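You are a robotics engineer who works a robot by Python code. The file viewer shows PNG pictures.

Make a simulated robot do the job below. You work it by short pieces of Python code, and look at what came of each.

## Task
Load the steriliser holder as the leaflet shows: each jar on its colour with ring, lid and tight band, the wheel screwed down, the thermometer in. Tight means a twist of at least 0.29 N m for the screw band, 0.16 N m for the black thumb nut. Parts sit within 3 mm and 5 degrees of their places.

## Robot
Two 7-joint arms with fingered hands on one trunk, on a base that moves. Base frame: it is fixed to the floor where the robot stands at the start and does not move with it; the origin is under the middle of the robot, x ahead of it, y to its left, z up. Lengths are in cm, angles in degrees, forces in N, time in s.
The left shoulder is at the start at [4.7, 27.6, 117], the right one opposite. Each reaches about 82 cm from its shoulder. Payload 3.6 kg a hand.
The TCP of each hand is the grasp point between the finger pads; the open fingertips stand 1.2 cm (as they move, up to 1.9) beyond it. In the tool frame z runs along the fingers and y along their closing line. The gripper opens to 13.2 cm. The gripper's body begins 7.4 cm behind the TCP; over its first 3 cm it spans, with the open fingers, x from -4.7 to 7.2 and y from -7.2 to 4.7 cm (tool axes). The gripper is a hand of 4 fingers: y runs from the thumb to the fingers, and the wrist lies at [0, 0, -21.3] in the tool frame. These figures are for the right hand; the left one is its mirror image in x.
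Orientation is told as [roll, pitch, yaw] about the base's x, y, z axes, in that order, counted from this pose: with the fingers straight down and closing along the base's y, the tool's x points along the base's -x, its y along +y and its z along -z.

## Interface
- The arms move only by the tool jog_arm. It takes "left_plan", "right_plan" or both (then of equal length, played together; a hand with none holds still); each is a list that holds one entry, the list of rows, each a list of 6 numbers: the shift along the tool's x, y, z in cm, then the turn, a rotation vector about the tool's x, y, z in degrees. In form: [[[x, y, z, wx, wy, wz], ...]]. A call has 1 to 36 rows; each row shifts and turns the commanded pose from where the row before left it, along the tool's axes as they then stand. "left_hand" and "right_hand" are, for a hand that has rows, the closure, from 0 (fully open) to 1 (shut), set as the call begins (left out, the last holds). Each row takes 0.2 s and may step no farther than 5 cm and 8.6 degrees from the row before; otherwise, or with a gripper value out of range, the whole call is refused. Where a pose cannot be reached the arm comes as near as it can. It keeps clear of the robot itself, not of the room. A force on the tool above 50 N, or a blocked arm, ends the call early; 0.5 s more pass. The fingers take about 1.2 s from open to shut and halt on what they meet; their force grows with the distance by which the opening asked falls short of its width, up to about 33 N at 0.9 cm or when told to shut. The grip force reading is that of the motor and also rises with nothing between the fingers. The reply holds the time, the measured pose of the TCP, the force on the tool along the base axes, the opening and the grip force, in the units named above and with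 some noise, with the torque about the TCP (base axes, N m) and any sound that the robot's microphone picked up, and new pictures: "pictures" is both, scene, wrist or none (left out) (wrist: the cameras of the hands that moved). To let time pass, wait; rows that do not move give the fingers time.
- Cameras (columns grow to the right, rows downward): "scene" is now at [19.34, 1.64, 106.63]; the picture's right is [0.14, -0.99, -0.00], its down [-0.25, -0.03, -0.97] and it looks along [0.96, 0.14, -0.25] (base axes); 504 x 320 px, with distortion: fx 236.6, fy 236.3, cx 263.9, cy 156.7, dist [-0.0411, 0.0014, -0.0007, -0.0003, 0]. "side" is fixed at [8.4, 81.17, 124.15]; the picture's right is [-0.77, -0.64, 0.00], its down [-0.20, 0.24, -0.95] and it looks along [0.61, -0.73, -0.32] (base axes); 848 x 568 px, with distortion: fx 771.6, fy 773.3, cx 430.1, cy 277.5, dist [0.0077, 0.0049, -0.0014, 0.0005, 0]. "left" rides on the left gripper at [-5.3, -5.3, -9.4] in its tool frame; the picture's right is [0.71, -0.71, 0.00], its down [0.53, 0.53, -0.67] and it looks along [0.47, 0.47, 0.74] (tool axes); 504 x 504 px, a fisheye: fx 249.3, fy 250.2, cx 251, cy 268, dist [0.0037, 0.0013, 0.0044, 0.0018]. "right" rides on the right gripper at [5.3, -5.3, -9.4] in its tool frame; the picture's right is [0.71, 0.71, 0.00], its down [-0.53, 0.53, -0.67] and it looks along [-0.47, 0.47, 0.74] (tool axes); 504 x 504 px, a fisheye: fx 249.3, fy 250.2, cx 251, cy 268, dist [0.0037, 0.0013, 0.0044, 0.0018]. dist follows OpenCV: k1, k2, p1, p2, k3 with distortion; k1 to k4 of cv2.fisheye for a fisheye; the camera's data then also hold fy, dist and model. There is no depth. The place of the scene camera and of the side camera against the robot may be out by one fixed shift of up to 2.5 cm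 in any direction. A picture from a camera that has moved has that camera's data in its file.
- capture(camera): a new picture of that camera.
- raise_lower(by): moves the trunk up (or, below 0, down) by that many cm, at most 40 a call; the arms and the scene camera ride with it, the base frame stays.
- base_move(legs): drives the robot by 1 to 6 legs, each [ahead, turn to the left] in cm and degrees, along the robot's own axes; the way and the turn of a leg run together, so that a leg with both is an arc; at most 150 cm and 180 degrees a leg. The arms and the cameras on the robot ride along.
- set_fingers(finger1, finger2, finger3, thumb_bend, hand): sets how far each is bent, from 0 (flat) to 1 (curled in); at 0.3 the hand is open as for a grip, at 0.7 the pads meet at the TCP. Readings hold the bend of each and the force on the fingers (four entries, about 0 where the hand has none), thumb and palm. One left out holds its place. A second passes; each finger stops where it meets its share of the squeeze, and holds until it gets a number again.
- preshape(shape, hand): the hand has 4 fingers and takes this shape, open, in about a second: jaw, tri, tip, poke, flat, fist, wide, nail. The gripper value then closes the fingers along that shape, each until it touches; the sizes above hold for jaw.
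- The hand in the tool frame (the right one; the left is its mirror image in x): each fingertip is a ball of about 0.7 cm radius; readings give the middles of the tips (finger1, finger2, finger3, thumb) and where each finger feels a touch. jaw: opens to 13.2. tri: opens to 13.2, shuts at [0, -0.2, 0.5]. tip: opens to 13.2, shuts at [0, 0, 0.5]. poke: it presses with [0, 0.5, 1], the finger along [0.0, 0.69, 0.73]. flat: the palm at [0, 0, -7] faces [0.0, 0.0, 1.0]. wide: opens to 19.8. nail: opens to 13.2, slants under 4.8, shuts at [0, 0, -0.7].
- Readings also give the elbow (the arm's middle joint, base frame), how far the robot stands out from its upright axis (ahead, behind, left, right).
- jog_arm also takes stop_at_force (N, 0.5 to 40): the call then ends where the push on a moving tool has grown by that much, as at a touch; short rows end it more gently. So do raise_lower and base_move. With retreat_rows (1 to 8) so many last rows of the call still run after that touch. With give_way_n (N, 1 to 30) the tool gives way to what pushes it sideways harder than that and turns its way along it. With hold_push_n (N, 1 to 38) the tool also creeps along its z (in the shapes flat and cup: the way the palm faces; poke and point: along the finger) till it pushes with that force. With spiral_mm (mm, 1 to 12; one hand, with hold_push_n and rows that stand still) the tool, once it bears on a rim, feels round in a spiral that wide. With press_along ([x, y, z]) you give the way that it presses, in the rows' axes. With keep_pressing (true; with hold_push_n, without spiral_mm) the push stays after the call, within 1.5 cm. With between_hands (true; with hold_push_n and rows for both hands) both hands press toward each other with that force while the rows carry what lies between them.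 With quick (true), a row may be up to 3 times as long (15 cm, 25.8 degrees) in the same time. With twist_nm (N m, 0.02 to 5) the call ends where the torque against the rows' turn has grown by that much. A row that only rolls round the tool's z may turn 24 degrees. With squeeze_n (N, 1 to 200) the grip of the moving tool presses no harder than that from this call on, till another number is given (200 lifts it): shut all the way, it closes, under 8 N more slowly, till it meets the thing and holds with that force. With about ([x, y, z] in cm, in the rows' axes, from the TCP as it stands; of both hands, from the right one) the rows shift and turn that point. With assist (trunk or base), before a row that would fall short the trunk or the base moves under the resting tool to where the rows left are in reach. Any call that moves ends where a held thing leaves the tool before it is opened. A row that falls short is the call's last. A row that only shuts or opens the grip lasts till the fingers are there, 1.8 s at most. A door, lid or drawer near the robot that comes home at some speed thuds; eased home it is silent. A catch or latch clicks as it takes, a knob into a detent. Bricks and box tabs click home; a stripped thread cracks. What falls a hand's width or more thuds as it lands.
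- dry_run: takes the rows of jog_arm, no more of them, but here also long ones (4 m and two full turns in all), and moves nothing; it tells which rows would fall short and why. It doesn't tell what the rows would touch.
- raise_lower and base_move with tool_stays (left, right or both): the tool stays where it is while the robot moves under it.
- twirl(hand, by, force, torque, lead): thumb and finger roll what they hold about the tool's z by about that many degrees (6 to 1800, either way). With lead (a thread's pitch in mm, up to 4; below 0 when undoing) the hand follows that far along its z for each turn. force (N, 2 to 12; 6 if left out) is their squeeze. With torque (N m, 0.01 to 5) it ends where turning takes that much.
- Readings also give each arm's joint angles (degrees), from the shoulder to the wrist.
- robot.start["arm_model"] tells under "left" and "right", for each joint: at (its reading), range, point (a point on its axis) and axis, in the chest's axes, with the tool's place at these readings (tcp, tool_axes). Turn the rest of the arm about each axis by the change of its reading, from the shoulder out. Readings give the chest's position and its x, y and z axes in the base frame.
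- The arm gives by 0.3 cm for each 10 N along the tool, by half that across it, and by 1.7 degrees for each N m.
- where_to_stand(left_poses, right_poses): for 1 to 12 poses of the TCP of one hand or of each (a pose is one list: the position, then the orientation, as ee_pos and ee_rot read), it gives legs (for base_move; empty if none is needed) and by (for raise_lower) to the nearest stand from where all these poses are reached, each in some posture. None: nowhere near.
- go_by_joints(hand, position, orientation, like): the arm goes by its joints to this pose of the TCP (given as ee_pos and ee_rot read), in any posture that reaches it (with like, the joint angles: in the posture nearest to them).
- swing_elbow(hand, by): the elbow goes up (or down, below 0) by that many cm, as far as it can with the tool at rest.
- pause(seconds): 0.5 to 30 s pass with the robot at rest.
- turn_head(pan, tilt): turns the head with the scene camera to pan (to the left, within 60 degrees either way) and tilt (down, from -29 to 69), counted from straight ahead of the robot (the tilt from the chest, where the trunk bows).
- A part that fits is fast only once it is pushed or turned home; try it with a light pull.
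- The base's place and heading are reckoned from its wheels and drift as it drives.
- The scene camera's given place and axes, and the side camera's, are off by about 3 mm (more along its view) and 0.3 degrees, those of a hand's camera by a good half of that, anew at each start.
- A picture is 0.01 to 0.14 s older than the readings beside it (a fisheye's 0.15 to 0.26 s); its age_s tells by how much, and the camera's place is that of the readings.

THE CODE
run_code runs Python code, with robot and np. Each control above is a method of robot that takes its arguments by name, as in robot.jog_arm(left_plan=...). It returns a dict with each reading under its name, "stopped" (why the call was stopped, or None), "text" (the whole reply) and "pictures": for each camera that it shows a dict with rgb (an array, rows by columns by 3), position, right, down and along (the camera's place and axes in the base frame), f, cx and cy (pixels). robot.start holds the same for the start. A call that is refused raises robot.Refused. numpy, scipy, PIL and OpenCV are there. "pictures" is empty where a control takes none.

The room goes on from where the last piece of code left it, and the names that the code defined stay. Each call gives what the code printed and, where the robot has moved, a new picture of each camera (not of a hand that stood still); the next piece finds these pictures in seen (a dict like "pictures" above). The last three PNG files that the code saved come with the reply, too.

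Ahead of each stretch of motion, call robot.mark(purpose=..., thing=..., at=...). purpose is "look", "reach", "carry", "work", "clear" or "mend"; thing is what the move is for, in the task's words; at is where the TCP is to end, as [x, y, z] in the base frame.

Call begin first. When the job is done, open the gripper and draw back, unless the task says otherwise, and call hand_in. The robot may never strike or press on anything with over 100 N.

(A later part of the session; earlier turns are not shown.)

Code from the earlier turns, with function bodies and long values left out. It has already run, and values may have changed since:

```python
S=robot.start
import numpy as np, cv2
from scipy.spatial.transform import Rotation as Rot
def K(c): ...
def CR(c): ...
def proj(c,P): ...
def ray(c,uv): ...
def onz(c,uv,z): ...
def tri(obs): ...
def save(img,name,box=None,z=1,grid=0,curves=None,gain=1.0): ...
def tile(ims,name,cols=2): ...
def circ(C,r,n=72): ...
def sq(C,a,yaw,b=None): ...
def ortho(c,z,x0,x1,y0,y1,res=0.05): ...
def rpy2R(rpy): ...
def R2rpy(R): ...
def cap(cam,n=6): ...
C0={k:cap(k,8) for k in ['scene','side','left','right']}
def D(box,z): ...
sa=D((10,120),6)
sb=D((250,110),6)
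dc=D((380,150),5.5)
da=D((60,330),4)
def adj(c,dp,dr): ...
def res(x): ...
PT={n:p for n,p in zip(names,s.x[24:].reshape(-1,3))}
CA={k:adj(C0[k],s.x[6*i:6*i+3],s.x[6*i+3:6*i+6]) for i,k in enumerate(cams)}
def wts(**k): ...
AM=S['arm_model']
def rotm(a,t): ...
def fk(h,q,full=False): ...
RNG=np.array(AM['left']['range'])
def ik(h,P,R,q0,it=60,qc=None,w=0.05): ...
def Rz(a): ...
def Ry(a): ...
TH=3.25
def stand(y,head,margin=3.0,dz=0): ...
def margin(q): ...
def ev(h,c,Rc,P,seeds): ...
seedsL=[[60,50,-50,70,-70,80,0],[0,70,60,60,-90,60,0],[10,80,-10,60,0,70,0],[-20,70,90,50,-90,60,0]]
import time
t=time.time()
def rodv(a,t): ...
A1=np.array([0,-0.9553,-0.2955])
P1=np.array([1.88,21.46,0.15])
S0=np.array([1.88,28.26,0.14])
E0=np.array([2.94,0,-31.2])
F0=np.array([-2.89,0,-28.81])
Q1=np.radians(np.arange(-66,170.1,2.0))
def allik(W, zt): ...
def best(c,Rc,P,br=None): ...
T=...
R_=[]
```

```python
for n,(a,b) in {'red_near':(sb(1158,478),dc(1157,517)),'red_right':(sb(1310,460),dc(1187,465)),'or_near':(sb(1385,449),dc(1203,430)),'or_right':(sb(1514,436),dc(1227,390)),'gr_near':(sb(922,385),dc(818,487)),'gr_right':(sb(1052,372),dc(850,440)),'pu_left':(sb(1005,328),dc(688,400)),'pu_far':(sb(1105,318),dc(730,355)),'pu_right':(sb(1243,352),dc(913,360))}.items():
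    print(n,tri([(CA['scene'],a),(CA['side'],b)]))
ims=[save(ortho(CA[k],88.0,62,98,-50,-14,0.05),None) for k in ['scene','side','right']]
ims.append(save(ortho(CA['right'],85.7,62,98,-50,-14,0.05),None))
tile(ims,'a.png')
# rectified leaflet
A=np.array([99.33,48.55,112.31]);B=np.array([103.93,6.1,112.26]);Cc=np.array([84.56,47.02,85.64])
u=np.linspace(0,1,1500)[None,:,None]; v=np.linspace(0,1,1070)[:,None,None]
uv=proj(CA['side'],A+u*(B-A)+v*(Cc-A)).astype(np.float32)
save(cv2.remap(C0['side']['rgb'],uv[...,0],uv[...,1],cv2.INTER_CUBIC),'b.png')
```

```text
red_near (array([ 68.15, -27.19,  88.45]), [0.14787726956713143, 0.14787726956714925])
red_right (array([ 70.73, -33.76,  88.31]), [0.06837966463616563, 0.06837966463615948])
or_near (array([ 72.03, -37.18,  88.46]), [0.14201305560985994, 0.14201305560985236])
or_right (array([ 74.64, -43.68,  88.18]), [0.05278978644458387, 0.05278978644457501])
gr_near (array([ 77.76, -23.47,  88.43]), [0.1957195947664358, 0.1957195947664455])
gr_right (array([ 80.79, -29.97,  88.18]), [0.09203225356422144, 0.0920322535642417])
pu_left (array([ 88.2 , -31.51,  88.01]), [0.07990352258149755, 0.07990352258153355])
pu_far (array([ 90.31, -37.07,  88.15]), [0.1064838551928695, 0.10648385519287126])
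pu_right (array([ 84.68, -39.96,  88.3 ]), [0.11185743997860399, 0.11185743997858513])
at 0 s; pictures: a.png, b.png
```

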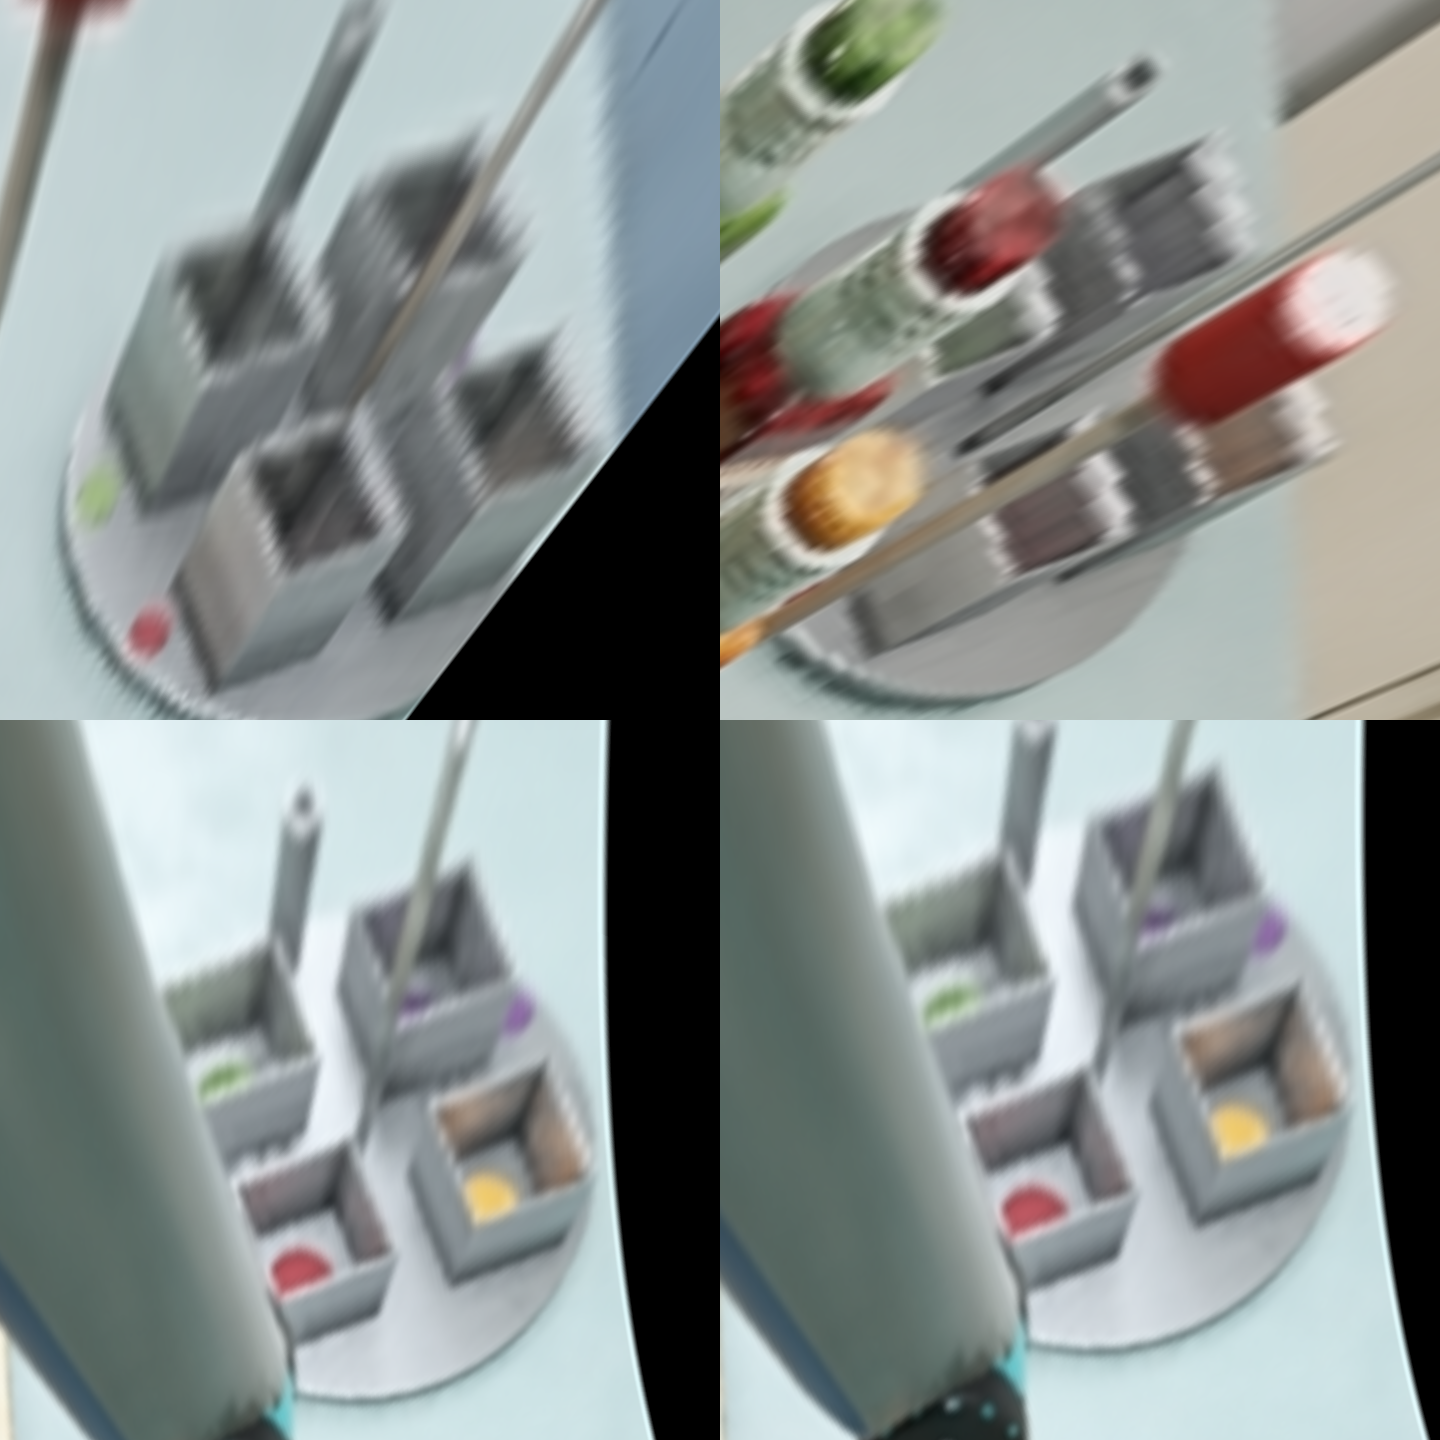

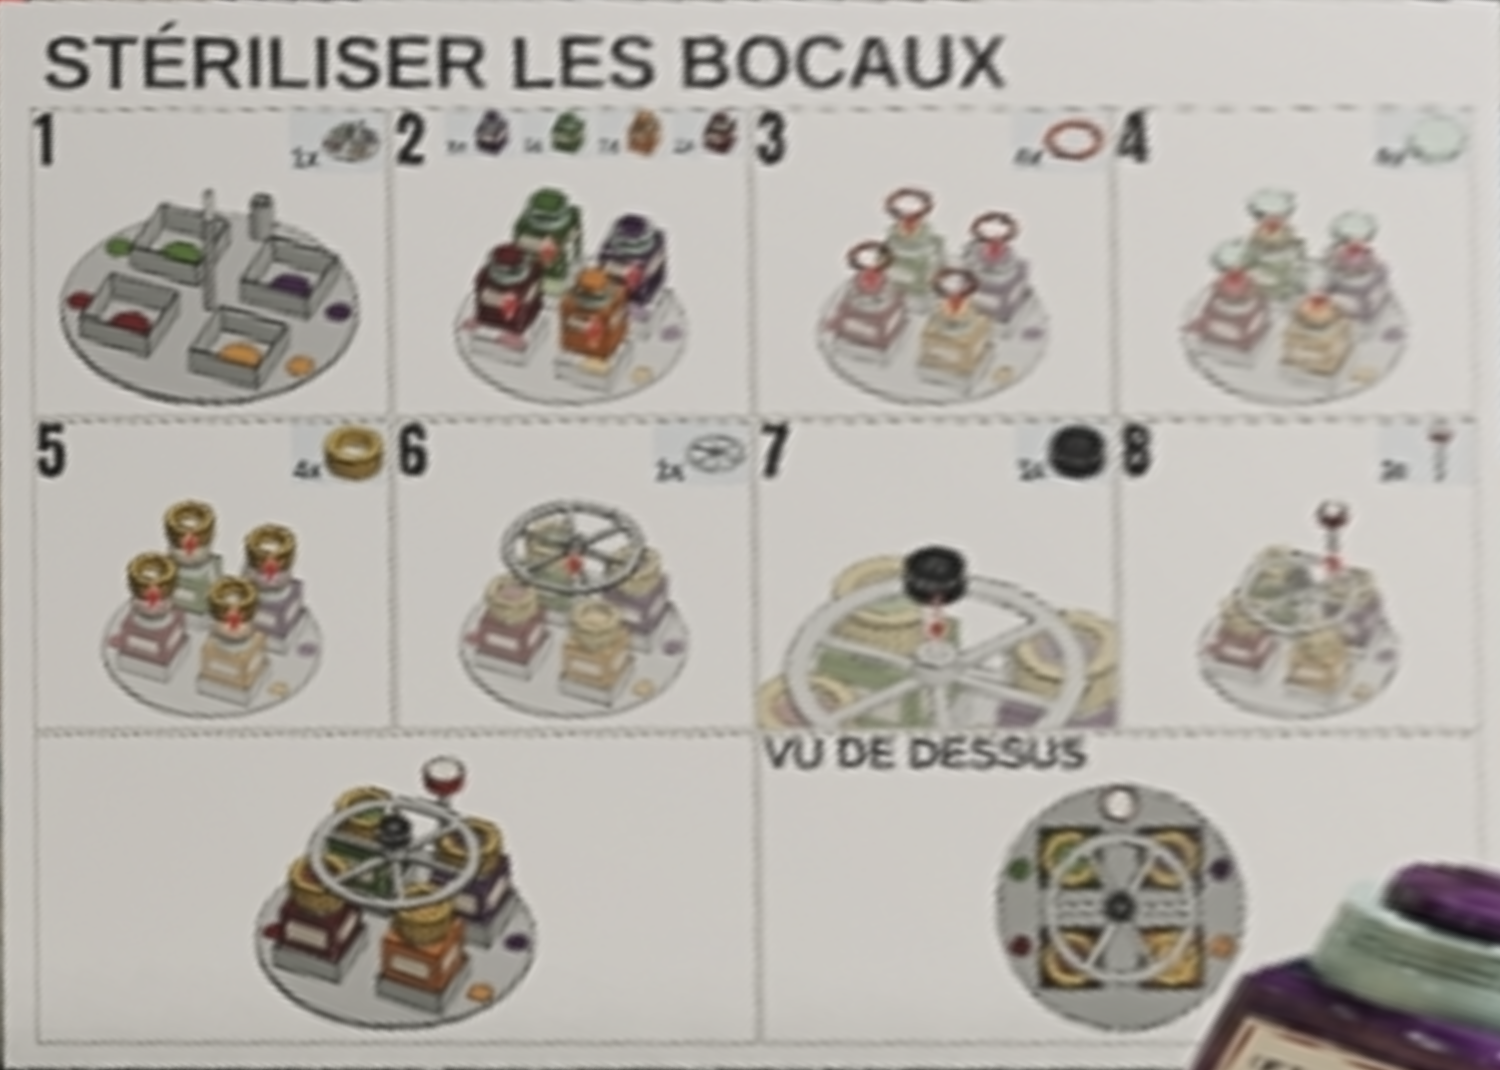

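```python
# jar body corners from side camera (bottom corners on the board, z=85.93)
ZB=85.93
for n,pts in {'jo':[dc(722,912),dc(912,950),dc(1018,893)],'jg':[dc(190,762),dc(375,780),dc(443,735)]}.items():
    P=np.array([onz(CA['side'],p,ZB) for p in pts]); print(n,P,np.linalg.norm(np.diff(P,axis=0),axis=1),np.degrees(np.arctan2(*np.diff(P,axis=0)[:,[1,0]].T)))
def jarcurves(c,C,yaw,a=5.2,z0=ZB,col=(0,255,255)):
    x,y=C[:2]; o=[]
    for z in (z0,z0+6.4): o.append((proj(c,sq([x,y,z],a,yaw)),col))
    o.append((proj(c,circ([x,y,z0+8.6],2.47)),(255,0,0))); o.append((proj(c,circ([x,y,z0+9.4],1.85)),(0,0,255)))
    return o
JY={'jo':3,'jr':3,'jg':3,'jp':3}
ims=[]
for n in JY:
    u=proj(CA['side'],PT[n]-[0,0,4.5]); ims.append(save(CA['side'],None,(u[0]-38,u[1]-48,u[0]+38,u[1]+48),5,curves=jarcurves(CA['side'],PT[n],JY[n])))
for n in JY:
    u=proj(CA['scene'],PT[n]-[0,0,4.5]); ims.append(save(CA['scene'],None,(u[0]-24,u[1]-30,u[0]+23,u[1]+30),8,curves=jarcurves(CA['scene'],PT[n],JY[n])))
tile(ims,'a.png',4)
HC=np.array([79.45,-32.6]); HY=21.0; HD=5.2
def pockets(HC,HY,HD):
    R=Rz(HY)[:2,:2]
    return {'jg':HC+R@[HD,HD],'jp':HC+R@[HD,-HD],'jr':HC+R@[-HD,HD],'jo':HC+R@[-HD,-HD]}
def holdercurves(c,HC,HY,HD,zt=88.25,a=6.3,b=5.5):
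    o=[]
    for n,p in pockets(HC,HY,HD).items():
        o.append((proj(c,sq([*p,zt],a,HY)),(255,0,0))); o.append((proj(c,sq([*p,zt],b,HY)),(0,0,255)))
    o.append((proj(c,circ([*HC,85.7],13)),(0,255,0))); o.append((proj(c,np.array([[*HC,85.7],[*HC,92],[*HC,99]])),(255,255,0)))
    return o
tile([save(CA['side'],None,(470,160,630,270),4.8,curves=holdercurves(CA['side'],HC,HY,HD)),save(CA['scene'],None,(375,120,504,210),6,curves=holdercurves(CA['scene'],HC,HY,HD)),save(CA['right'],None,(0,195,100,315),5,curves=holdercurves(CA['right'],HC,HY,HD))],'b.png')
```

```text
jo [[63.52  2.36 85.93]
 [58.62  1.53 85.93]
 [58.63 -3.39 85.93]] [4.98 4.91] [-170.42  -89.81]
jg [[80.87  2.3  85.93]
 [76.12  0.25 85.93]
 [77.   -3.83 85.93]] [5.18 4.17] [-156.59  -77.74]
at 0 s; pictures: a.png, b.png
```

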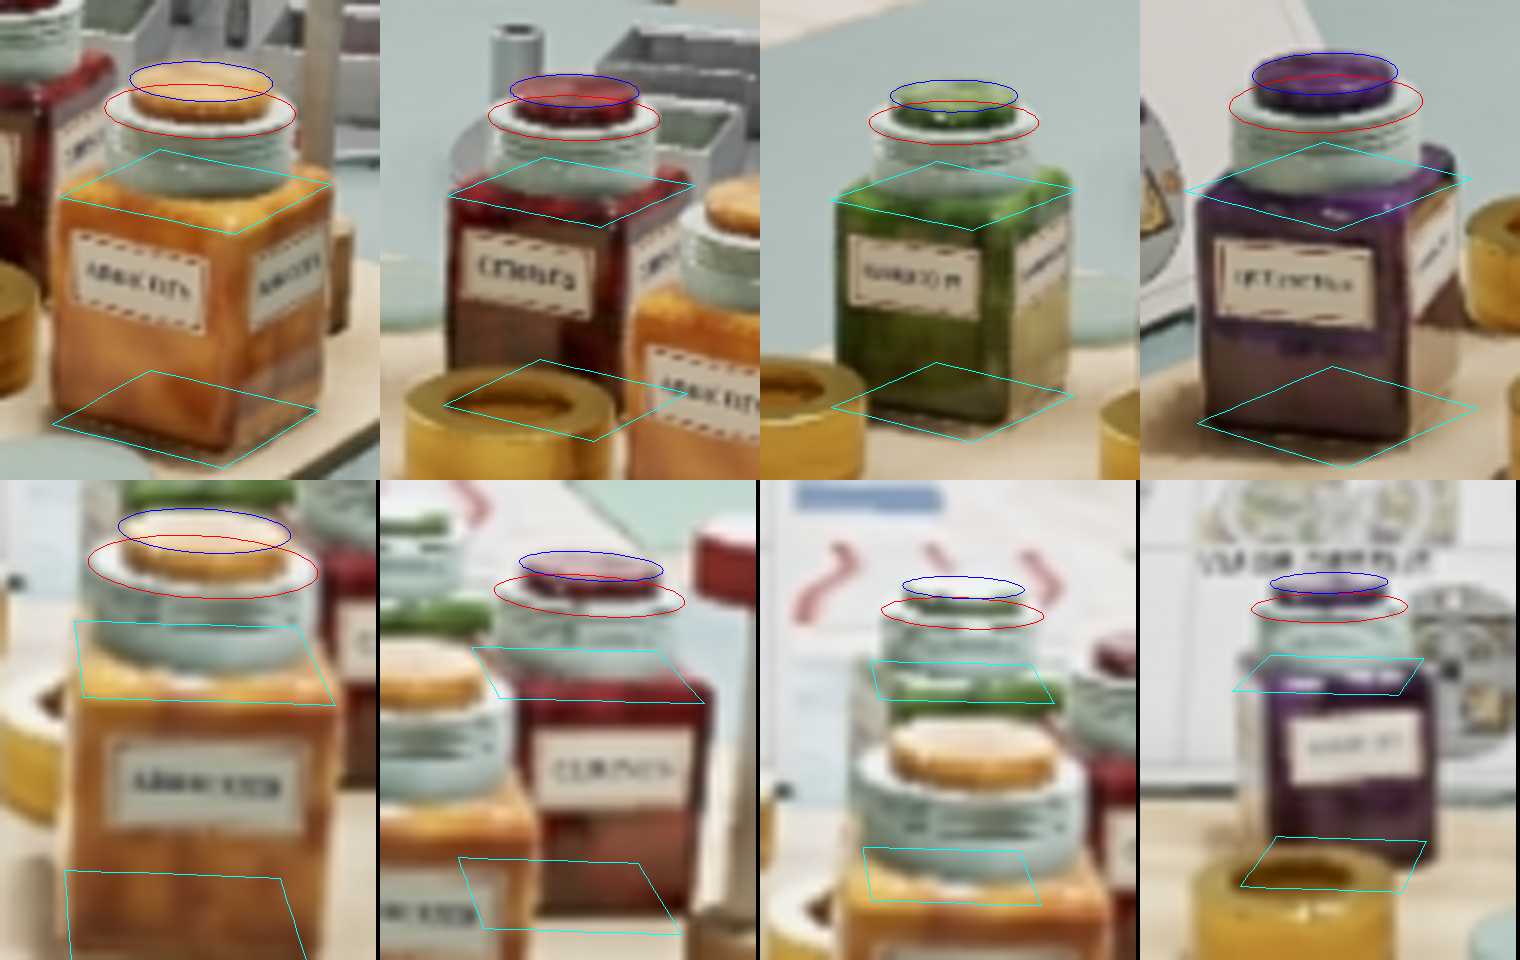

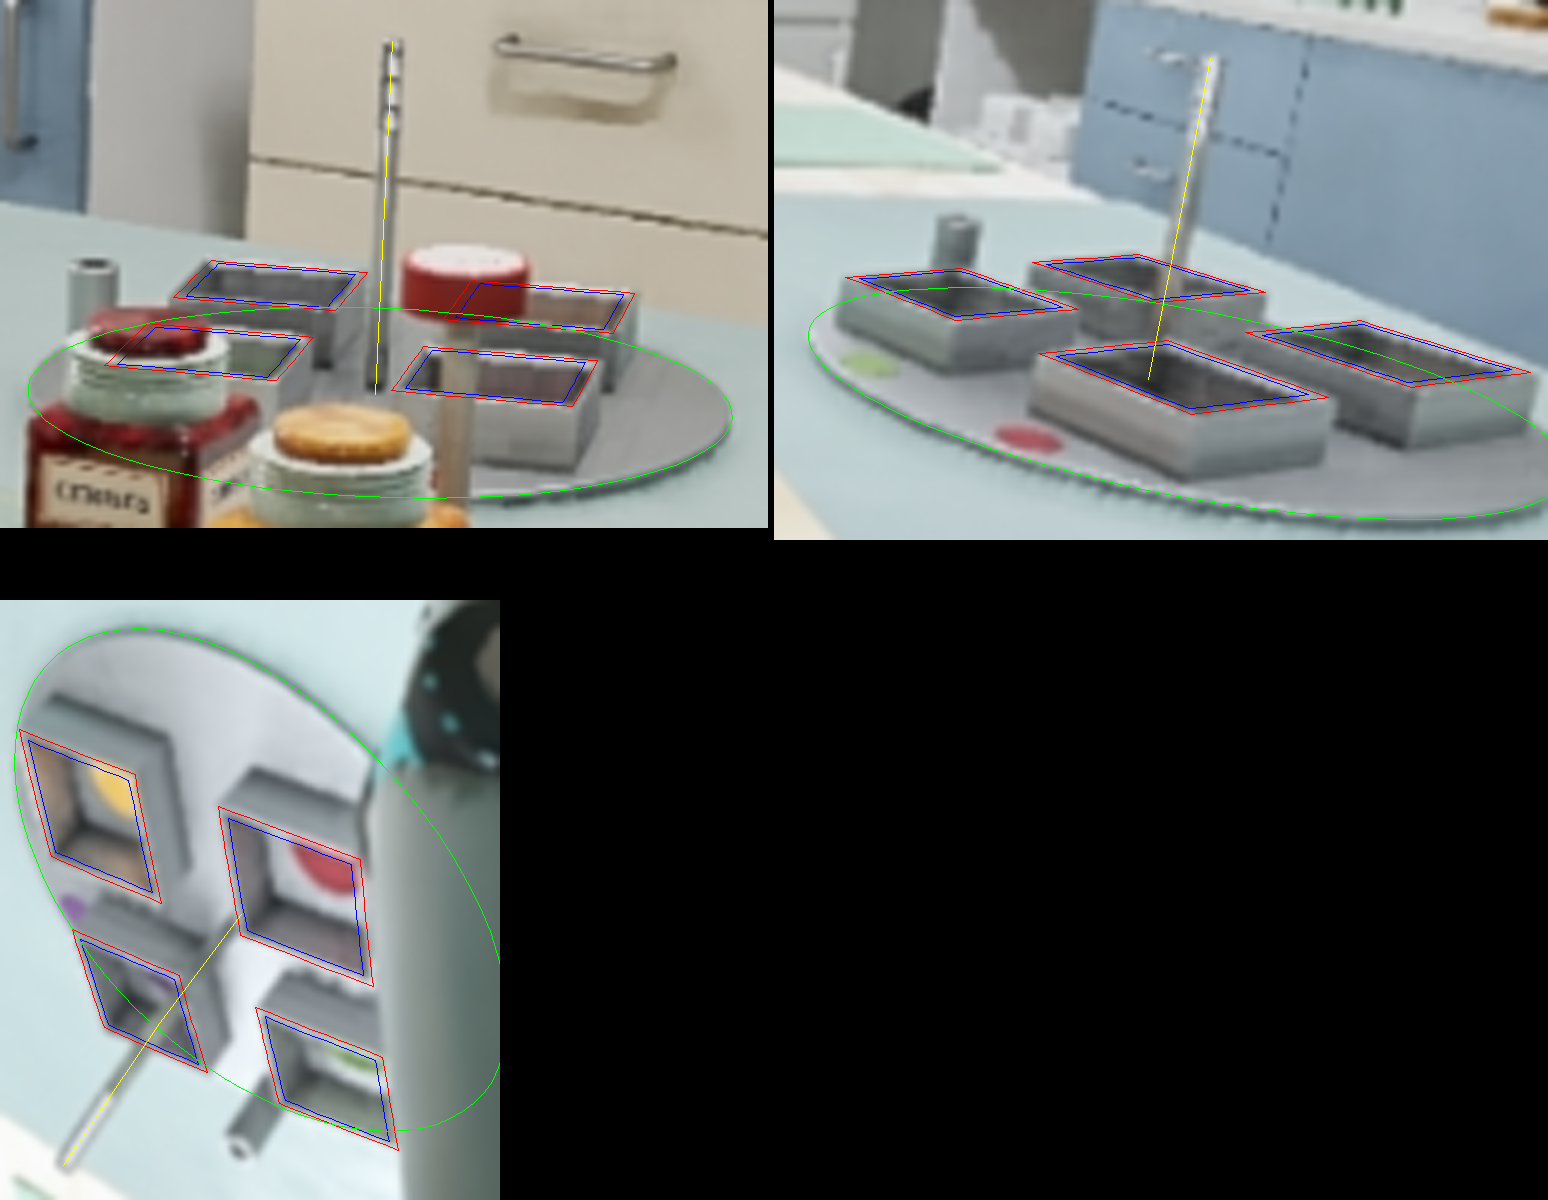

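```python
T={'lid1':[78.5,48.3,86.8],'ring1':[58.1,46.6,87.2],'ring3':[59.1,25.3,87.2],'ring4':[59.7,14.7,87.2],'ring4U':[60,14.7,92],'l3':[59.8,7.5,86.8],'l3U':[60,7.5,91],'jo':[60.8,0,94.2],'joU':[61.5,0,99],'th':[61.9,-8.1,98],'thU':[61.9,-8.1,103],'far':[86.2,-35.6,94],'tube':[89.7,-28.7,98],'near':[76.5,-39.3,94]}
R_=[]
for head in [-93,-87,-83,-80,-75]:
  for x in [15,16,17,18,19,20,21]:
    for y in range(-3,13,2):
      for dz in [16,20,24]:
        Rc=Rz(head)@Ry(1.7); c=np.array([x,y,114.8+dz])+Rz(head)@np.array([0.6,0,0]); ms=[]
        for n,P in T.items():
            ms.append(best(c,Rc,P)[0])
            if ms[-1]<0: break
        R_.append((round(min(ms),1),x,y,head,dz,np.round(ms)))
R_.sort(key=lambda r:-r[0])
print(list(T))
for r in R_[:20]: print(r)
def rows_from(P,R,poses):
    rows=[]
    for p,r in poses:
        rows.append([float(v) for v in np.r_[R.T@(np.asarray(p)-P),Rot.from_matrix(R.T@r).as_rotvec(degrees=True)]]); P,R=np.asarray(p,float),r
    return rows
def emul(st,way):
    x,y,head,dz=st
    poses=[(Rz(-head)@(np.array(w[:3],float)-[x,y,dz]),rpy2R([0,0,w[3]-head])) for w in way]
    rows=rows_from(np.array(S['left_ee_pos']),rpy2R(S['left_ee_rot']),poses)
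    r=robot.dry_run(left_plan=[rows]); return r
r=emul((18,4,-87,24),[[72,-15,112,-60],[78.9,-0.7,105,-30],[78.9,-0.7,94,-30],[78.9,-0.7,105,-30],[86,-35.6,110,-30],[86,-35.6,94,-30],[86,-35.6,110,-30],[75,0,105,0],[60.8,0,94,0],[75,0,105,0],[59.7,14.7,87,30],[58.1,46.6,87,60]])
print(r['text'], list(r))
```

```text
['lid1', 'ring1', 'ring3', 'ring4', 'ring4U', 'l3', 'l3U', 'jo', 'joU', 'th', 'thU', 'far', 'tube', 'near']
(np.float64(3.5), 21, 7, -87, 24, array([19., 32., 25., 11., 11.,  4.,  6.,  7.,  5.,  8.,  3., 16., 42., 38.]))
(np.float64(3.0), 20, 7, -87, 24, array([13., 32., 26., 11., 12.,  6.,  8.,  8.,  6.,  9.,  4.,  3., 38., 35.]))
(np.float64(2.2), 18, 1, -75, 20, array([19., 34., 24., 12.,  8., 13.,  7.,  9.,  2.,  6.,  3., 10., 37., 38.]))
(np.float64(2.1), 21, 9, -93, 24, array([ 9., 30., 26., 13., 12.,  4.,  6.,  7.,  2.,  8.,  4., 20., 43., 40.]))
(np.float64(2.0), 18, 7, -87, 20, array([24., 30., 24., 14.,  9., 10.,  7.,  9.,  2.,  6.,  3.,  9., 37., 38.]))
(np.float64(2.0), 20, 5, -83, 24, array([12., 32., 27., 11., 12.,  7.,  8.,  9.,  6.,  9.,  2.,  7., 39., 35.]))
(np.float64(2.0), 21, 5, -83, 24, array([19., 32., 26., 10., 11.,  5.,  7.,  8.,  5.,  8.,  2., 17., 43., 38.]))
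(np.float64(2.0), 21, 3, -80, 24, array([13., 32., 27., 10., 12.,  5.,  7.,  8.,  5.,  7.,  2., 21., 44., 40.]))
(np.float64(1.9), 18, 5, -83, 20, array([23., 32., 24., 14.,  7., 10.,  7.,  9.,  2.,  6.,  2., 11., 38., 38.]))
(np.float64(1.7), 18, 3, -80, 20, array([18., 32., 25., 13.,  8., 11.,  7.,  8.,  2.,  5.,  2., 16., 39., 41.]))
(np.float64(0.9), 19, 1, -75, 20, array([24., 34., 24., 10.,  7., 12.,  6.,  8.,  1.,  4.,  2., 19., 41., 41.]))
(np.float64(0.9), 21, 1, -75, 24, array([14., 34., 26.,  9., 10.,  6.,  9.,  9.,  5.,  8.,  1., 16., 42., 38.]))
(np.float64(0.7), 19, 7, -87, 20, array([28., 30., 23., 14.,  8.,  8.,  6.,  8.,  1.,  5.,  2., 19., 41., 41.]))
(np.float64(0.6), 19, 5, -83, 20, array([27., 32., 23., 13.,  6., 10.,  6.,  8.,  1.,  4.,  1., 20., 42., 41.]))
(np.float64(0.6), 20, 3, -75, 20, array([37., 34., 20.,  8.,  5., 10.,  5.,  8.,  1.,  6.,  3.,  8., 39., 35.]))
(np.float64(0.5), 20, 9, -87, 20, array([32., 32., 20., 10.,  4.,  9.,  5.,  8.,  1.,  6.,  3.,  7., 39., 35.]))
(np.float64(0.4), 20, 11, -93, 20, array([28., 30., 21., 13.,  8.,  8.,  5.,  7.,  0.,  5.,  3., 14., 40., 38.]))
(np.float64(0.4), 20, 7, -83, 20, array([33., 32., 20.,  9.,  4.,  9.,  5.,  7.,  0.,  5.,  3., 10., 39., 35.]))
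(np.float64(0.4), 19, 3, -80, 20, array([24., 32., 24., 13.,  6., 10.,  6.,  7.,  0.,  4.,  1., 23., 43., 43.]))
(np.float64(0.1), 20, 5, -80, 20, array([34., 33., 21.,  9.,  5.,  9.,  5.,  7.,  0.,  5.,  2., 16., 41., 38.]))
left hand would fall short: row 11, 12 (row 11: joint 3, 5 at its end (1 is at the shoulder); short by 19.5 cm and 21.0 degrees; another posture of the arm reaches the last pose; with assist the robot looks for a place from which the rows are in reach)
left fingertips at the last pose, as now bent (base frame): [[-46.7, 46.2, 62.7], [-44.6, 36.1, 62.7], [-34.5, 38.3, 62.7], [-36.6, 48.4, 62.7]] ['stopped', 'text', 'left hand would fall short', 'left fingertips at the last pose, as now bent (base frame)', 'pictures']
at 0 s; pictures: scene, side
```

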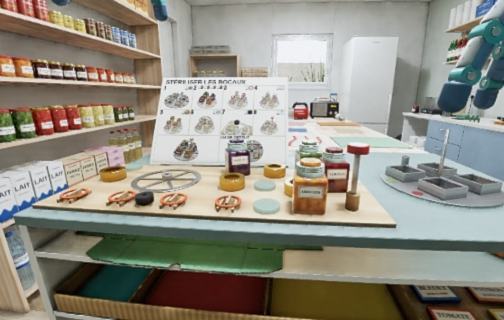

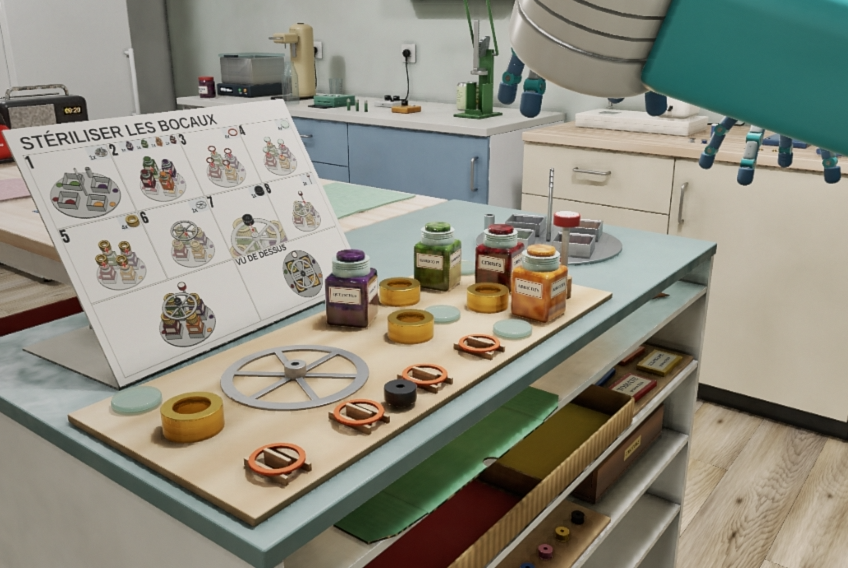

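```python
PK={'lid1':[78.5,48.3,86.8],'bA':[69.9,47.3,88],'ring1':[58.1,46.6,87.2],'ring2':[58.7,35.9,87.2],'ring3':[59.1,25.3,87.2],'ring4':[59.7,14.7,87.2],'l3':[59.8,7.5,86.8],'jo':[60.8,0,94.2],'th':[61.9,-8.1,98],'jp':[78.2,17.6,94.2],'wheel':[71.1,33.5,87.5]}
def test(st,n,yawp=None):
    p=PK[n]; hd=st[2]
    y0=hd+20; y1=hd+20+np.clip((p[1]+30)*0.9,0,70) if yawp is None else yawp
    via=[76,min(p[1],8)-8,102,(y0+y1)/2]
    way=[[76,-20,112,y0],[86.2,-35.6,104,y0],[86.2,-35.6,94,y0],[86.2,-35.6,104,y0],via,[p[0]+1,p[1],p[2]+5,y1],[*p,y1],[p[0]+1,p[1],p[2]+5,y1],via,[86.2,-35.6,104,y0],[86.2,-35.6,94,y0]]
    r=emul(st,way); return r.get('left hand would fall short'),r['text']
t=time.time()
for st in [(21,7,-87,24),(18,1,-75,20),(17.5,-9,-50,8),(17.5,-6,-60,14)]:
    print(st)
    for n in PK:
        a,b=test(st,n); print('  ',n,str(a)[:130])
    print(time.time()-t)
```

```text
(21, 7, -87, 24)
   lid1 row 6, 7, 8, 9 (row 6: joint 3, 5 at its end (1 is at the shoulder); short by 38.5 cm and 27.0 degrees; another posture of the arm
   bA row 6, 7, 8, 9 (row 6: joint 3, 5 at its end (1 is at the shoulder); short by 38.1 cm and 27.0 degrees; another posture of the arm
   ring1 row 6, 7, 8, 9 (row 6: joint 3, 5 at its end (1 is at the shoulder); short by 41.2 cm and 28.0 degrees; another posture of the arm
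   ring2 row 6, 7, 8, 9 (row 6: joint 3, 5 at its end (1 is at the shoulder); short by 31.8 cm and 23.0 degrees; another posture of the arm
   ring3 row 6, 7, 8, 9 (row 6: joint 3, 5 at its end (1 is at the shoulder); short by 23.4 cm and 19.0 degrees; another posture of the arm
   ring4 row 6, 7, 8, 9 (row 6: joint 3, 5 at its end (1 is at the shoulder); short by 15.9 cm and 14.0 degrees; another posture of the arm
   l3 row 10, 11 (row 10: joint 1, 2, 5 at its end (1 is at the shoulder); short by 21.3 cm and 9.0 degrees; another posture of the arm 
   jo row 6, 8 (row 6: joint 4 at its end (1 is at the shoulder); short by 2.9 cm and 2.0 degrees; another posture of the arm reaches th
   th None
   jp row 6, 7, 8, 9 (row 6: joint 3, 5 at its end (1 is at the shoulder); short by 5.7 cm and 6.0 degrees; another posture of the arm r
   wheel row 6, 7, 8, 9 (row 6: joint 3, 5 at its end (1 is at the shoulder); short by 25.7 cm and 21.0 degrees; another posture of the arm
11.062549591064453
(18, 1, -75, 20)
   lid1 row 6, 9, 10, 11 (row 6: joint 3 at its end (1 is at the shoulder); short by 27.9 cm and 20.0 degrees; another posture of the arm 
   bA row 10, 11 (row 10: joint 1, 2 at its end (1 is at the shoulder); short by 16.1 cm and 15.0 degrees; another posture of the arm re
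   ring1 row 6, 7, 8, 9 (row 6: joint 3, 5 at its end (1 is at the shoulder); short by 30.3 cm and 21.0 degrees; another posture of the arm
   ring2 row 6, 7, 8, 9 (row 6: joint 3, 5 at its end (1 is at the shoulder); short by 21.8 cm and 16.0 degrees; another posture of the arm
   ring3 row 6, 7, 8, 9 (row 6: joint 3, 5 at its end (1 is at the shoulder); short by 14.6 cm and 12.0 degrees; another posture of the arm
   ring4 row 6, 7, 8, 9 (row 6: joint 3, 5 at its end (1 is at the shoulder); short by 8.4 cm and 7.0 degrees; another posture of the arm r
   l3 row 10, 11 (row 10: joint 2, 5 at its end (1 is at the shoulder); short by 30.6 cm and 14.0 degrees; another posture of the arm re
   jo row 6, 7, 8 (row 6: joint 4 at its end (1 is at the shoulder); short by 0.9 cm and 1.0 degrees; another posture of the arm reaches
   th None
   jp row 7, 10, 11 (row 7: joint 3 at its end (1 is at the shoulder); short by 0.6 cm and 0.0 degrees; another posture of the arm reach
   wheel row 6, 7, 8, 9, 10, 11 (row 6: joint 3 at its end (1 is at the shoulder); short by 15.0 cm and 13.0 degrees; another posture of th
23.339706420898438
(17.5, -9, -50, 8)
   lid1 row 3, 11 (row 3: the arm is stretched; short by 3.0 cm and 0.0 degrees; the last pose is in reach with the trunk moved by -5.0 cm
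   bA row 3, 10, 11 (row 3: the arm is stretched; short by 3.0 cm and 0.0 degrees; the last pose is in reach with the trunk moved by -5.
   ring1 row 3, 6, 7, 8, 10, 11 (row 3: the arm is stretched; short by 3.0 cm and 0.0 degrees; the last pose is in reach with the trunk mov
   ring2 row 3, 7, 10, 11 (row 3: the arm is stretched; short by 3.0 cm and 0.0 degrees; the last pose is in reach with the trunk moved by 
   ring3 row 3, 11 (row 3: the arm is stretched; short by 3.0 cm and 0.0 degrees; the last pose is in reach with the trunk moved by -5.0 cm
   ring4 row 3, 6, 8, 11 (row 3: the arm is stretched; short by 3.0 cm and 0.0 degrees; the last pose is in reach with the trunk moved by -
   l3 row 3, 6, 7, 8, 11 (row 3: the arm is stretched; short by 3.0 cm and 0.0 degrees; the last pose is in reach with the trunk moved b
   jo row 3, 6, 7, 8, 10, 11 (row 3: the arm is stretched; short by 3.0 cm and 0.0 degrees; the last pose is in reach with the trunk mov
   th row 3, 11 (row 3: the arm is stretched; short by 3.0 cm and 0.0 degrees; the last pose is in reach with the trunk moved by -5.0 cm
   jp row 3, 11 (row 3: the arm is stretched; short by 3.0 cm and 0.0 degrees; the last pose is in reach with the trunk moved by -5.0 cm
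   wheel row 3, 11 (row 3: the arm is stretched; short by 3.0 cm and 0.0 degrees; the last pose is in reach with the trunk moved by -5.0 cm
37.67753887176514
(17.5, -6, -60, 14)
   lid1 row 10, 11 (row 10: joint 1, 2 at its end (1 is at the shoulder); short by 16.0 cm and 15.0 degrees; another posture of the arm re
   bA row 10, 11 (row 10: joint 1, 2 at its end (1 is at the shoulder); short by 16.0 cm and 15.0 degrees; another posture of the arm re
   ring1 row 6, 7, 8, 9, 10, 11 (row 6: joint 3 at its end (1 is at the shoulder); short by 15.8 cm and 10.0 degrees; another posture of th
   ring2 row 10, 11 (row 10: joint 1, 2 at its end (1 is at the shoulder); short by 15.8 cm and 13.0 degrees; another posture of the arm re
   ring3 row 6, 7, 8 (row 6: joint 3, 5 at its end (1 is at the shoulder); short by 1.9 cm and 1.0 degrees; another posture of the arm reac
   ring4 row 7, 8 (row 7: joint 3, 5 at its end (1 is at the shoulder); short by 3.8 cm and 0.0 degrees; another posture of the arm reaches
   l3 None
   jo row 6, 7, 8, 10, 11 (row 6: joint 2, 4 at its end (1 is at the shoulder); short by 2.8 cm and 2.0 degrees; another posture of the 
   th row 6 (row 6: joint 4 at its end (1 is at the shoulder); short by 0.7 cm and 0.0 degrees; another posture of the arm reaches the l
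   jp None
   wheel row 10, 11 (row 10: joint 1, 2 at its end (1 is at the shoulder); short by 15.9 cm and 12.0 degrees; another posture of the arm re
49.73455476760864
at 0 s; pictures: scene, side
```

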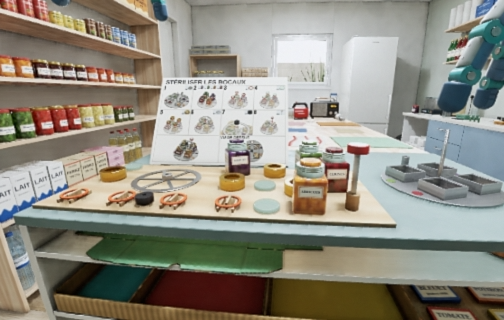

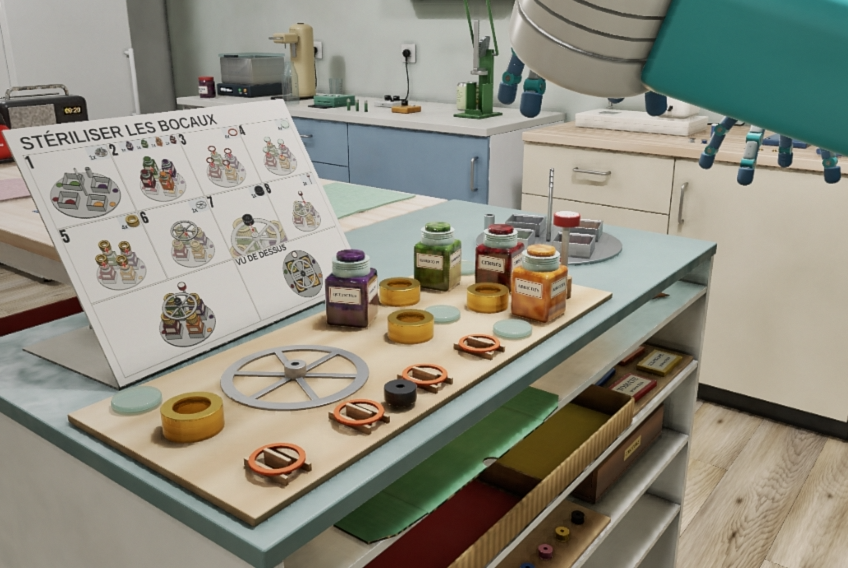

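```python
lb=D((250,50),3); rc=D((250,0),5)
for n,(a,b) in {'FL_low':(lb(85,253),rc(420,718)),'FR_low':(lb(297,84),rc(75,345)),'FR_top':(lb(330,108),rc(122,301)),'FL_top':(lb(100,277),rc(472,703)),'estop':(lb(277,190),rc(328,441)),'RR_top':(lb(452,305),rc(520,8)),'FRin':(lb(250,120),rc(160,430))}.items():
    print(n,tri([(CA['left'],a),(CA['right'],b)]))
save(C0['side'],'a.png',(480,220,848,568),3,grid=20)
save(C0['right'],'b.png',(0,60,400,340),3.5,grid=20)
```

```text
FL_low (array([24.1 , 22.73,  4.93]), [0.16241671756301243, 0.16241671756302697])
FR_low (array([ 24.42, -21.85,   6.24]), [0.13264513922587617, 0.13264513922587995])
FR_top (array([ 19.82, -22.02,  12.24]), [0.12686970262532157, 0.12686970262532263])
FL_top (array([19.81, 23.61,  7.3 ]), [0.409892457921116, 0.4098924579211164])
estop (array([17.39, -5.06, 21.89]), [0.15535719910758564, 0.15535719910758708])
RR_top (array([-21.16, -21.96,  11.44]), [0.6649637843920909, 0.6649637843920928])
FRin (array([ 24.41, -11.89,   6.17]), [0.19720667618638124, 0.19720667618637566])
at 0 s; pictures: a.png, b.png
```

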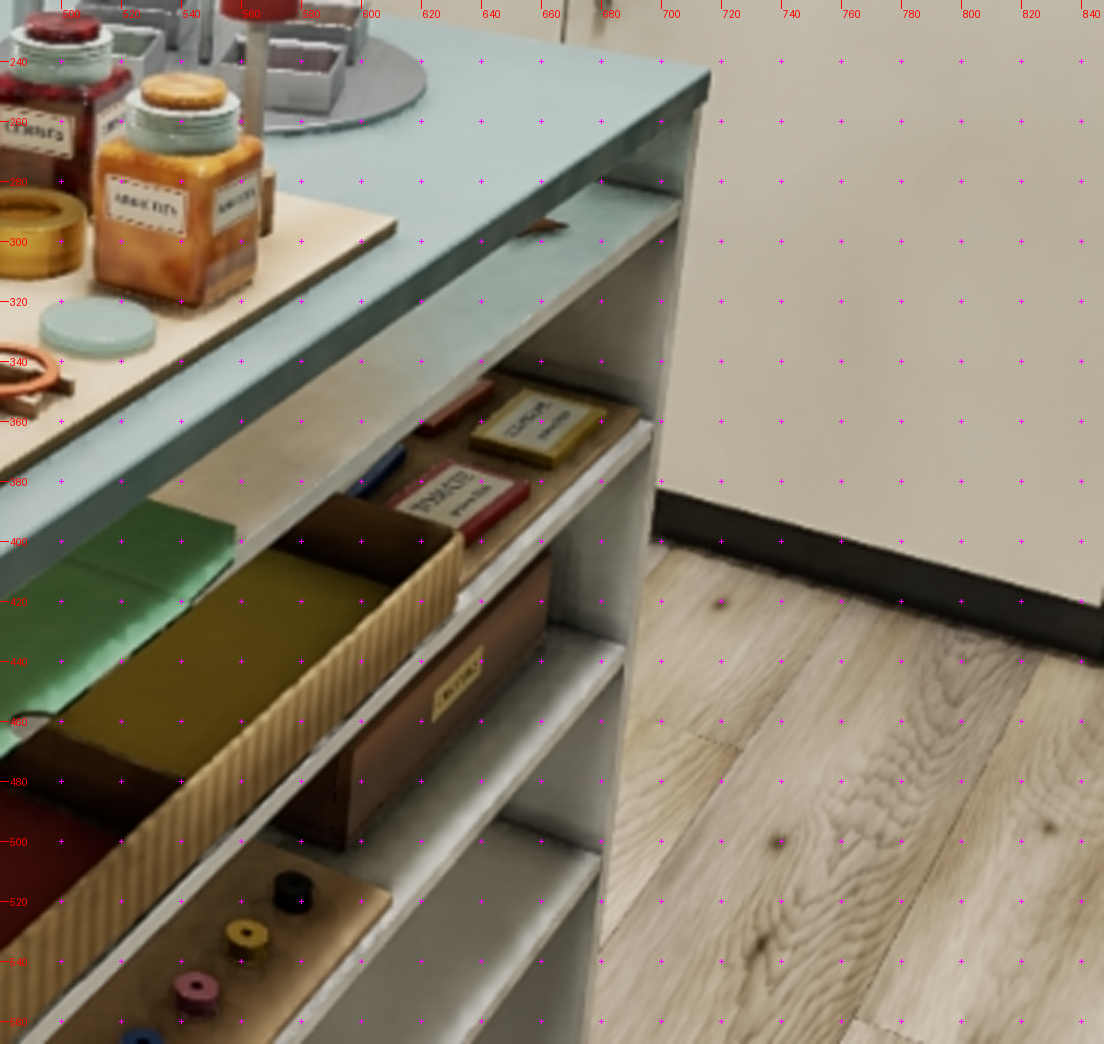

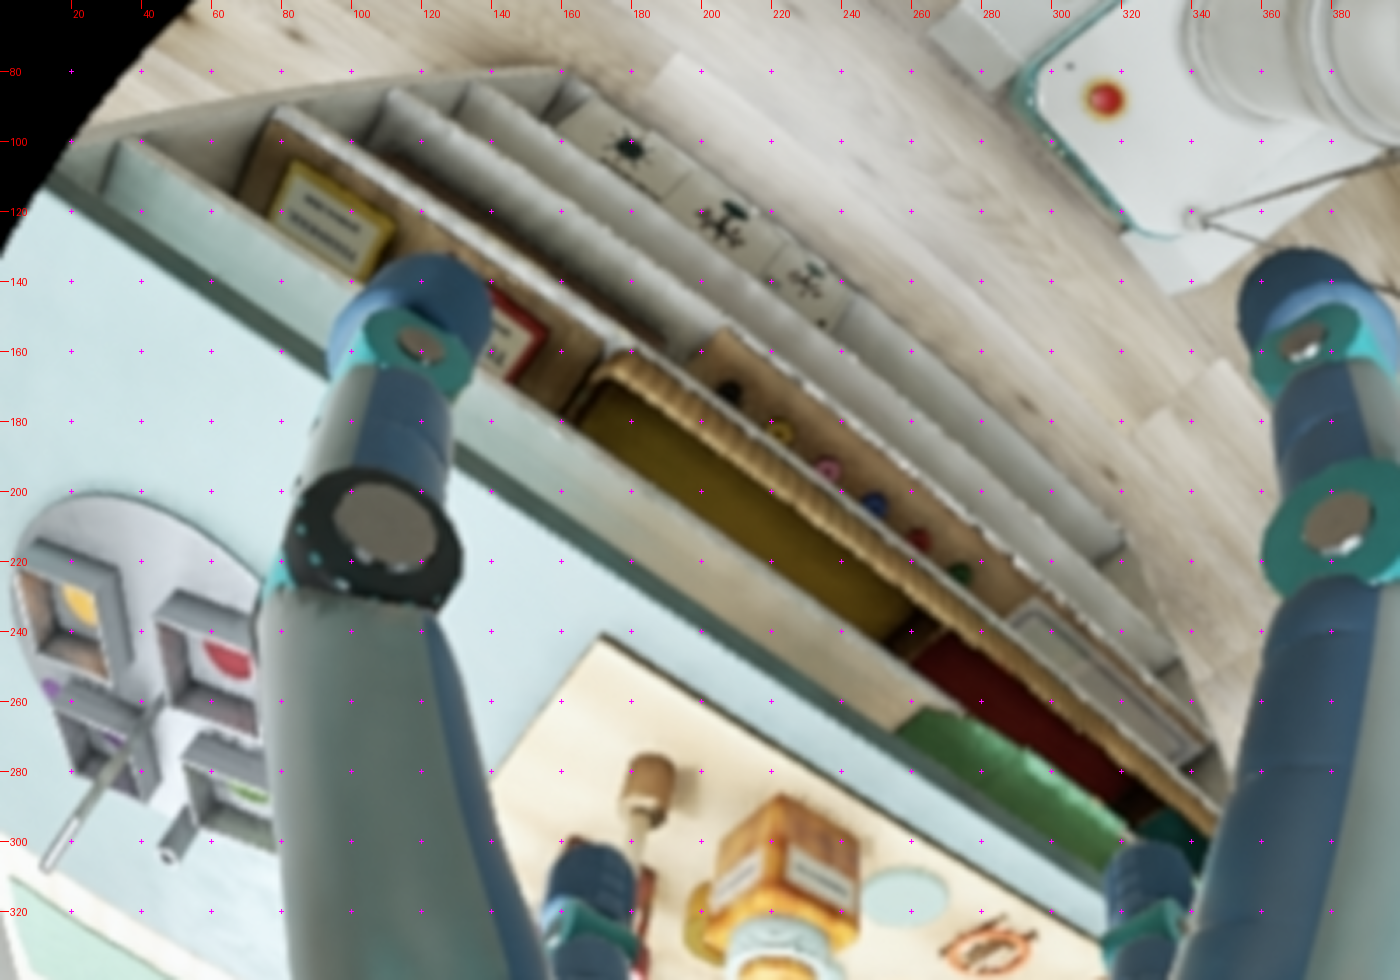

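```python
PK={'jo':[60.8,0,94.2],'jr':[71.1,-5.6,94.2],'jg':[78.9,-0.7,94.2],'jp':[78.2,17.6,94.2],'ring1':[58.1,46.6,87.5],'ring2':[58.7,35.9,87.5],'ring3':[59.1,25.3,87.5],'ring4':[59.7,14.7,87.5],'lid1':[78.5,48.3,87.1],'l2':[69.9,9.2,87.1],'l3':[59.8,7.5,87.1],'bA':[69.9,47.3,88],'bB':[69,16.5,88],'th':[61.9,-8.1,98],'wheel':[71.1,33.5,87.5],'nut':[58,30.6,87.5]}
import re
def test(st,n,dest=(86.2,-35.6)):
    p=PK[n]; hd=st[2]
    y0=hd+30; y1=y0+np.clip((p[1]+30)*0.9,0,60)
    via=[max(p[0],70),min(p[1],8)-10,103,(y0+y1)/2]
    way=[[76,-20,112,y0],[*dest,102,y0],[*dest,94,y0],[*dest,102,y0],via,[p[0]+1,p[1],p[2]+4,y1],[*p,y1],[p[0]+1,p[1],p[2]+4,y1],via,[*dest,102,y0],[*dest,94,y0]]
    a=emul(st,way).get('left hand would fall short')
    if a is None: return 'ok'
    m=re.search(r'^(row [\d, ]+)\(row \d+: (.*?)(\(1 is.*?\))?; short by ([\d.]+)',a)
    return (m.group(1)+m.group(2)[:16]+' '+m.group(4)) if m else a[:80]
t=time.time()
for st in [(18.7,-13,-60,18),(18.7,-13,-54,12),(18.7,-15,-50,14),(18.5,-9,-68,18)]:
    print(st)
    for n in PK: print('  ',n,test(st,n))
print(time.time()-t)
```

```text
(18.7, -13, -60, 18)
   jo row 6, 8 joint 4, 5 at it 3.9
   jr ok
   jg ok
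   jp ok
   ring1 row 10, 11 joint 2 at its e 36.9
   ring2 row 6, 7, 8, 9 joint 3, 5 at it 17.9
   ring3 row 6, 7, 8, 9 joint 3, 5 at it 11.1
   ring4 row 6, 7, 8, 9 joint 3, 5 at it 5.7
   lid1 row 6, 7, 8 the arm is stret 4.3
   l2 ok
   l3 row 6, 10, 11 joint 5 at its e 4.1
   bA row 10, 11 joint 2, 7 at it 34.8
   bB row 6, 7, 8 joint 3, 5 at it 0.5
   th row 6, 7, 8 joint 4 at its e 3.9
   wheel row 10, 11 joint 2 at its e 36.6
   nut row 6, 7, 8, 9 joint 3, 5 at it 14.8
(18.7, -13, -54, 12)
   jo row 6, 7, 8, 9, 10, 11 joint 2, 4 at it 5.8
   jr ok
   jg ok
   jp ok
   ring1 row 6, 9 joint 3 at its e 14.8
   ring2 row 6, 7, 8, 9 joint 3 at its e 7.2
   ring3 row 7 joint 3, 5 at it 4.1
   ring4 row 7 joint 3, 5 at it 1.2
   lid1 row 6, 7, 8 the arm is stret 0.8
   l2 ok
   l3 ok
   bA row 10, 11 joint 1, 2 at it 13.0
   bB ok
   th row 6, 7, 10, 11 joint 4 at its e 2.1
   wheel row 10, 11 joint 1, 2 at it 13.2
   nut ok
(18.7, -15, -50, 14)
   jo row 6, 8, 10, 11 joint 2, 4 at it 3.0
   jr ok
   jg ok
   jp ok
   ring1 row 9 joint 2 at its e 10.2
   ring2 row 6, 9, 10, 11 joint 3 at its e 6.4
   ring3 row 7 joint 3, 5 at it 4.1
   ring4 row 7 joint 3, 5 at it 1.6
   lid1 row 6, 7, 8 the arm is stret 2.6
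   l2 ok
   l3 ok
   bA row 10, 11 joint 1, 2 at it 16.4
   bB ok
   th row 6, 8 joint 4 at its e 1.6
   wheel row 10, 11 joint 1, 2 at it 16.3
   nut ok
(18.5, -9, -68, 18)
   jo row 6, 7, 8, 9, 10, 11 joint 4 at its e 7.6
   jr ok
   jg ok
   jp row 10, 11 joint 1, 2 at it 10.7
   ring1 row 6, 7, 8, 9 joint 3, 5 at it 30.4
   ring2 row 6, 7, 8, 9 joint 3, 5 at it 21.8
   ring3 row 6, 7, 8, 9 joint 3, 5 at it 14.4
   ring4 row 6, 7, 8, 9 joint 3, 5 at it 8.3
   lid1 row 6, 7, 8 the arm is stret 2.9
   l2 row 6, 7, 8 joint 3, 5 at it 0.9
   l3 row 6, 7, 8, 9 joint 3, 5 at it 5.7
   bA row 10, 11 joint 1, 2 at it 10.4
   bB row 6, 7, 8 joint 3, 5 at it 3.8
   th row 6, 7, 8, 10, 11 joint 4 at its e 4.9
   wheel ok
   nut row 6, 7, 8, 9 joint 3, 5 at it 18.5
49.86799359321594
at 0 s; pictures: scene, side
```

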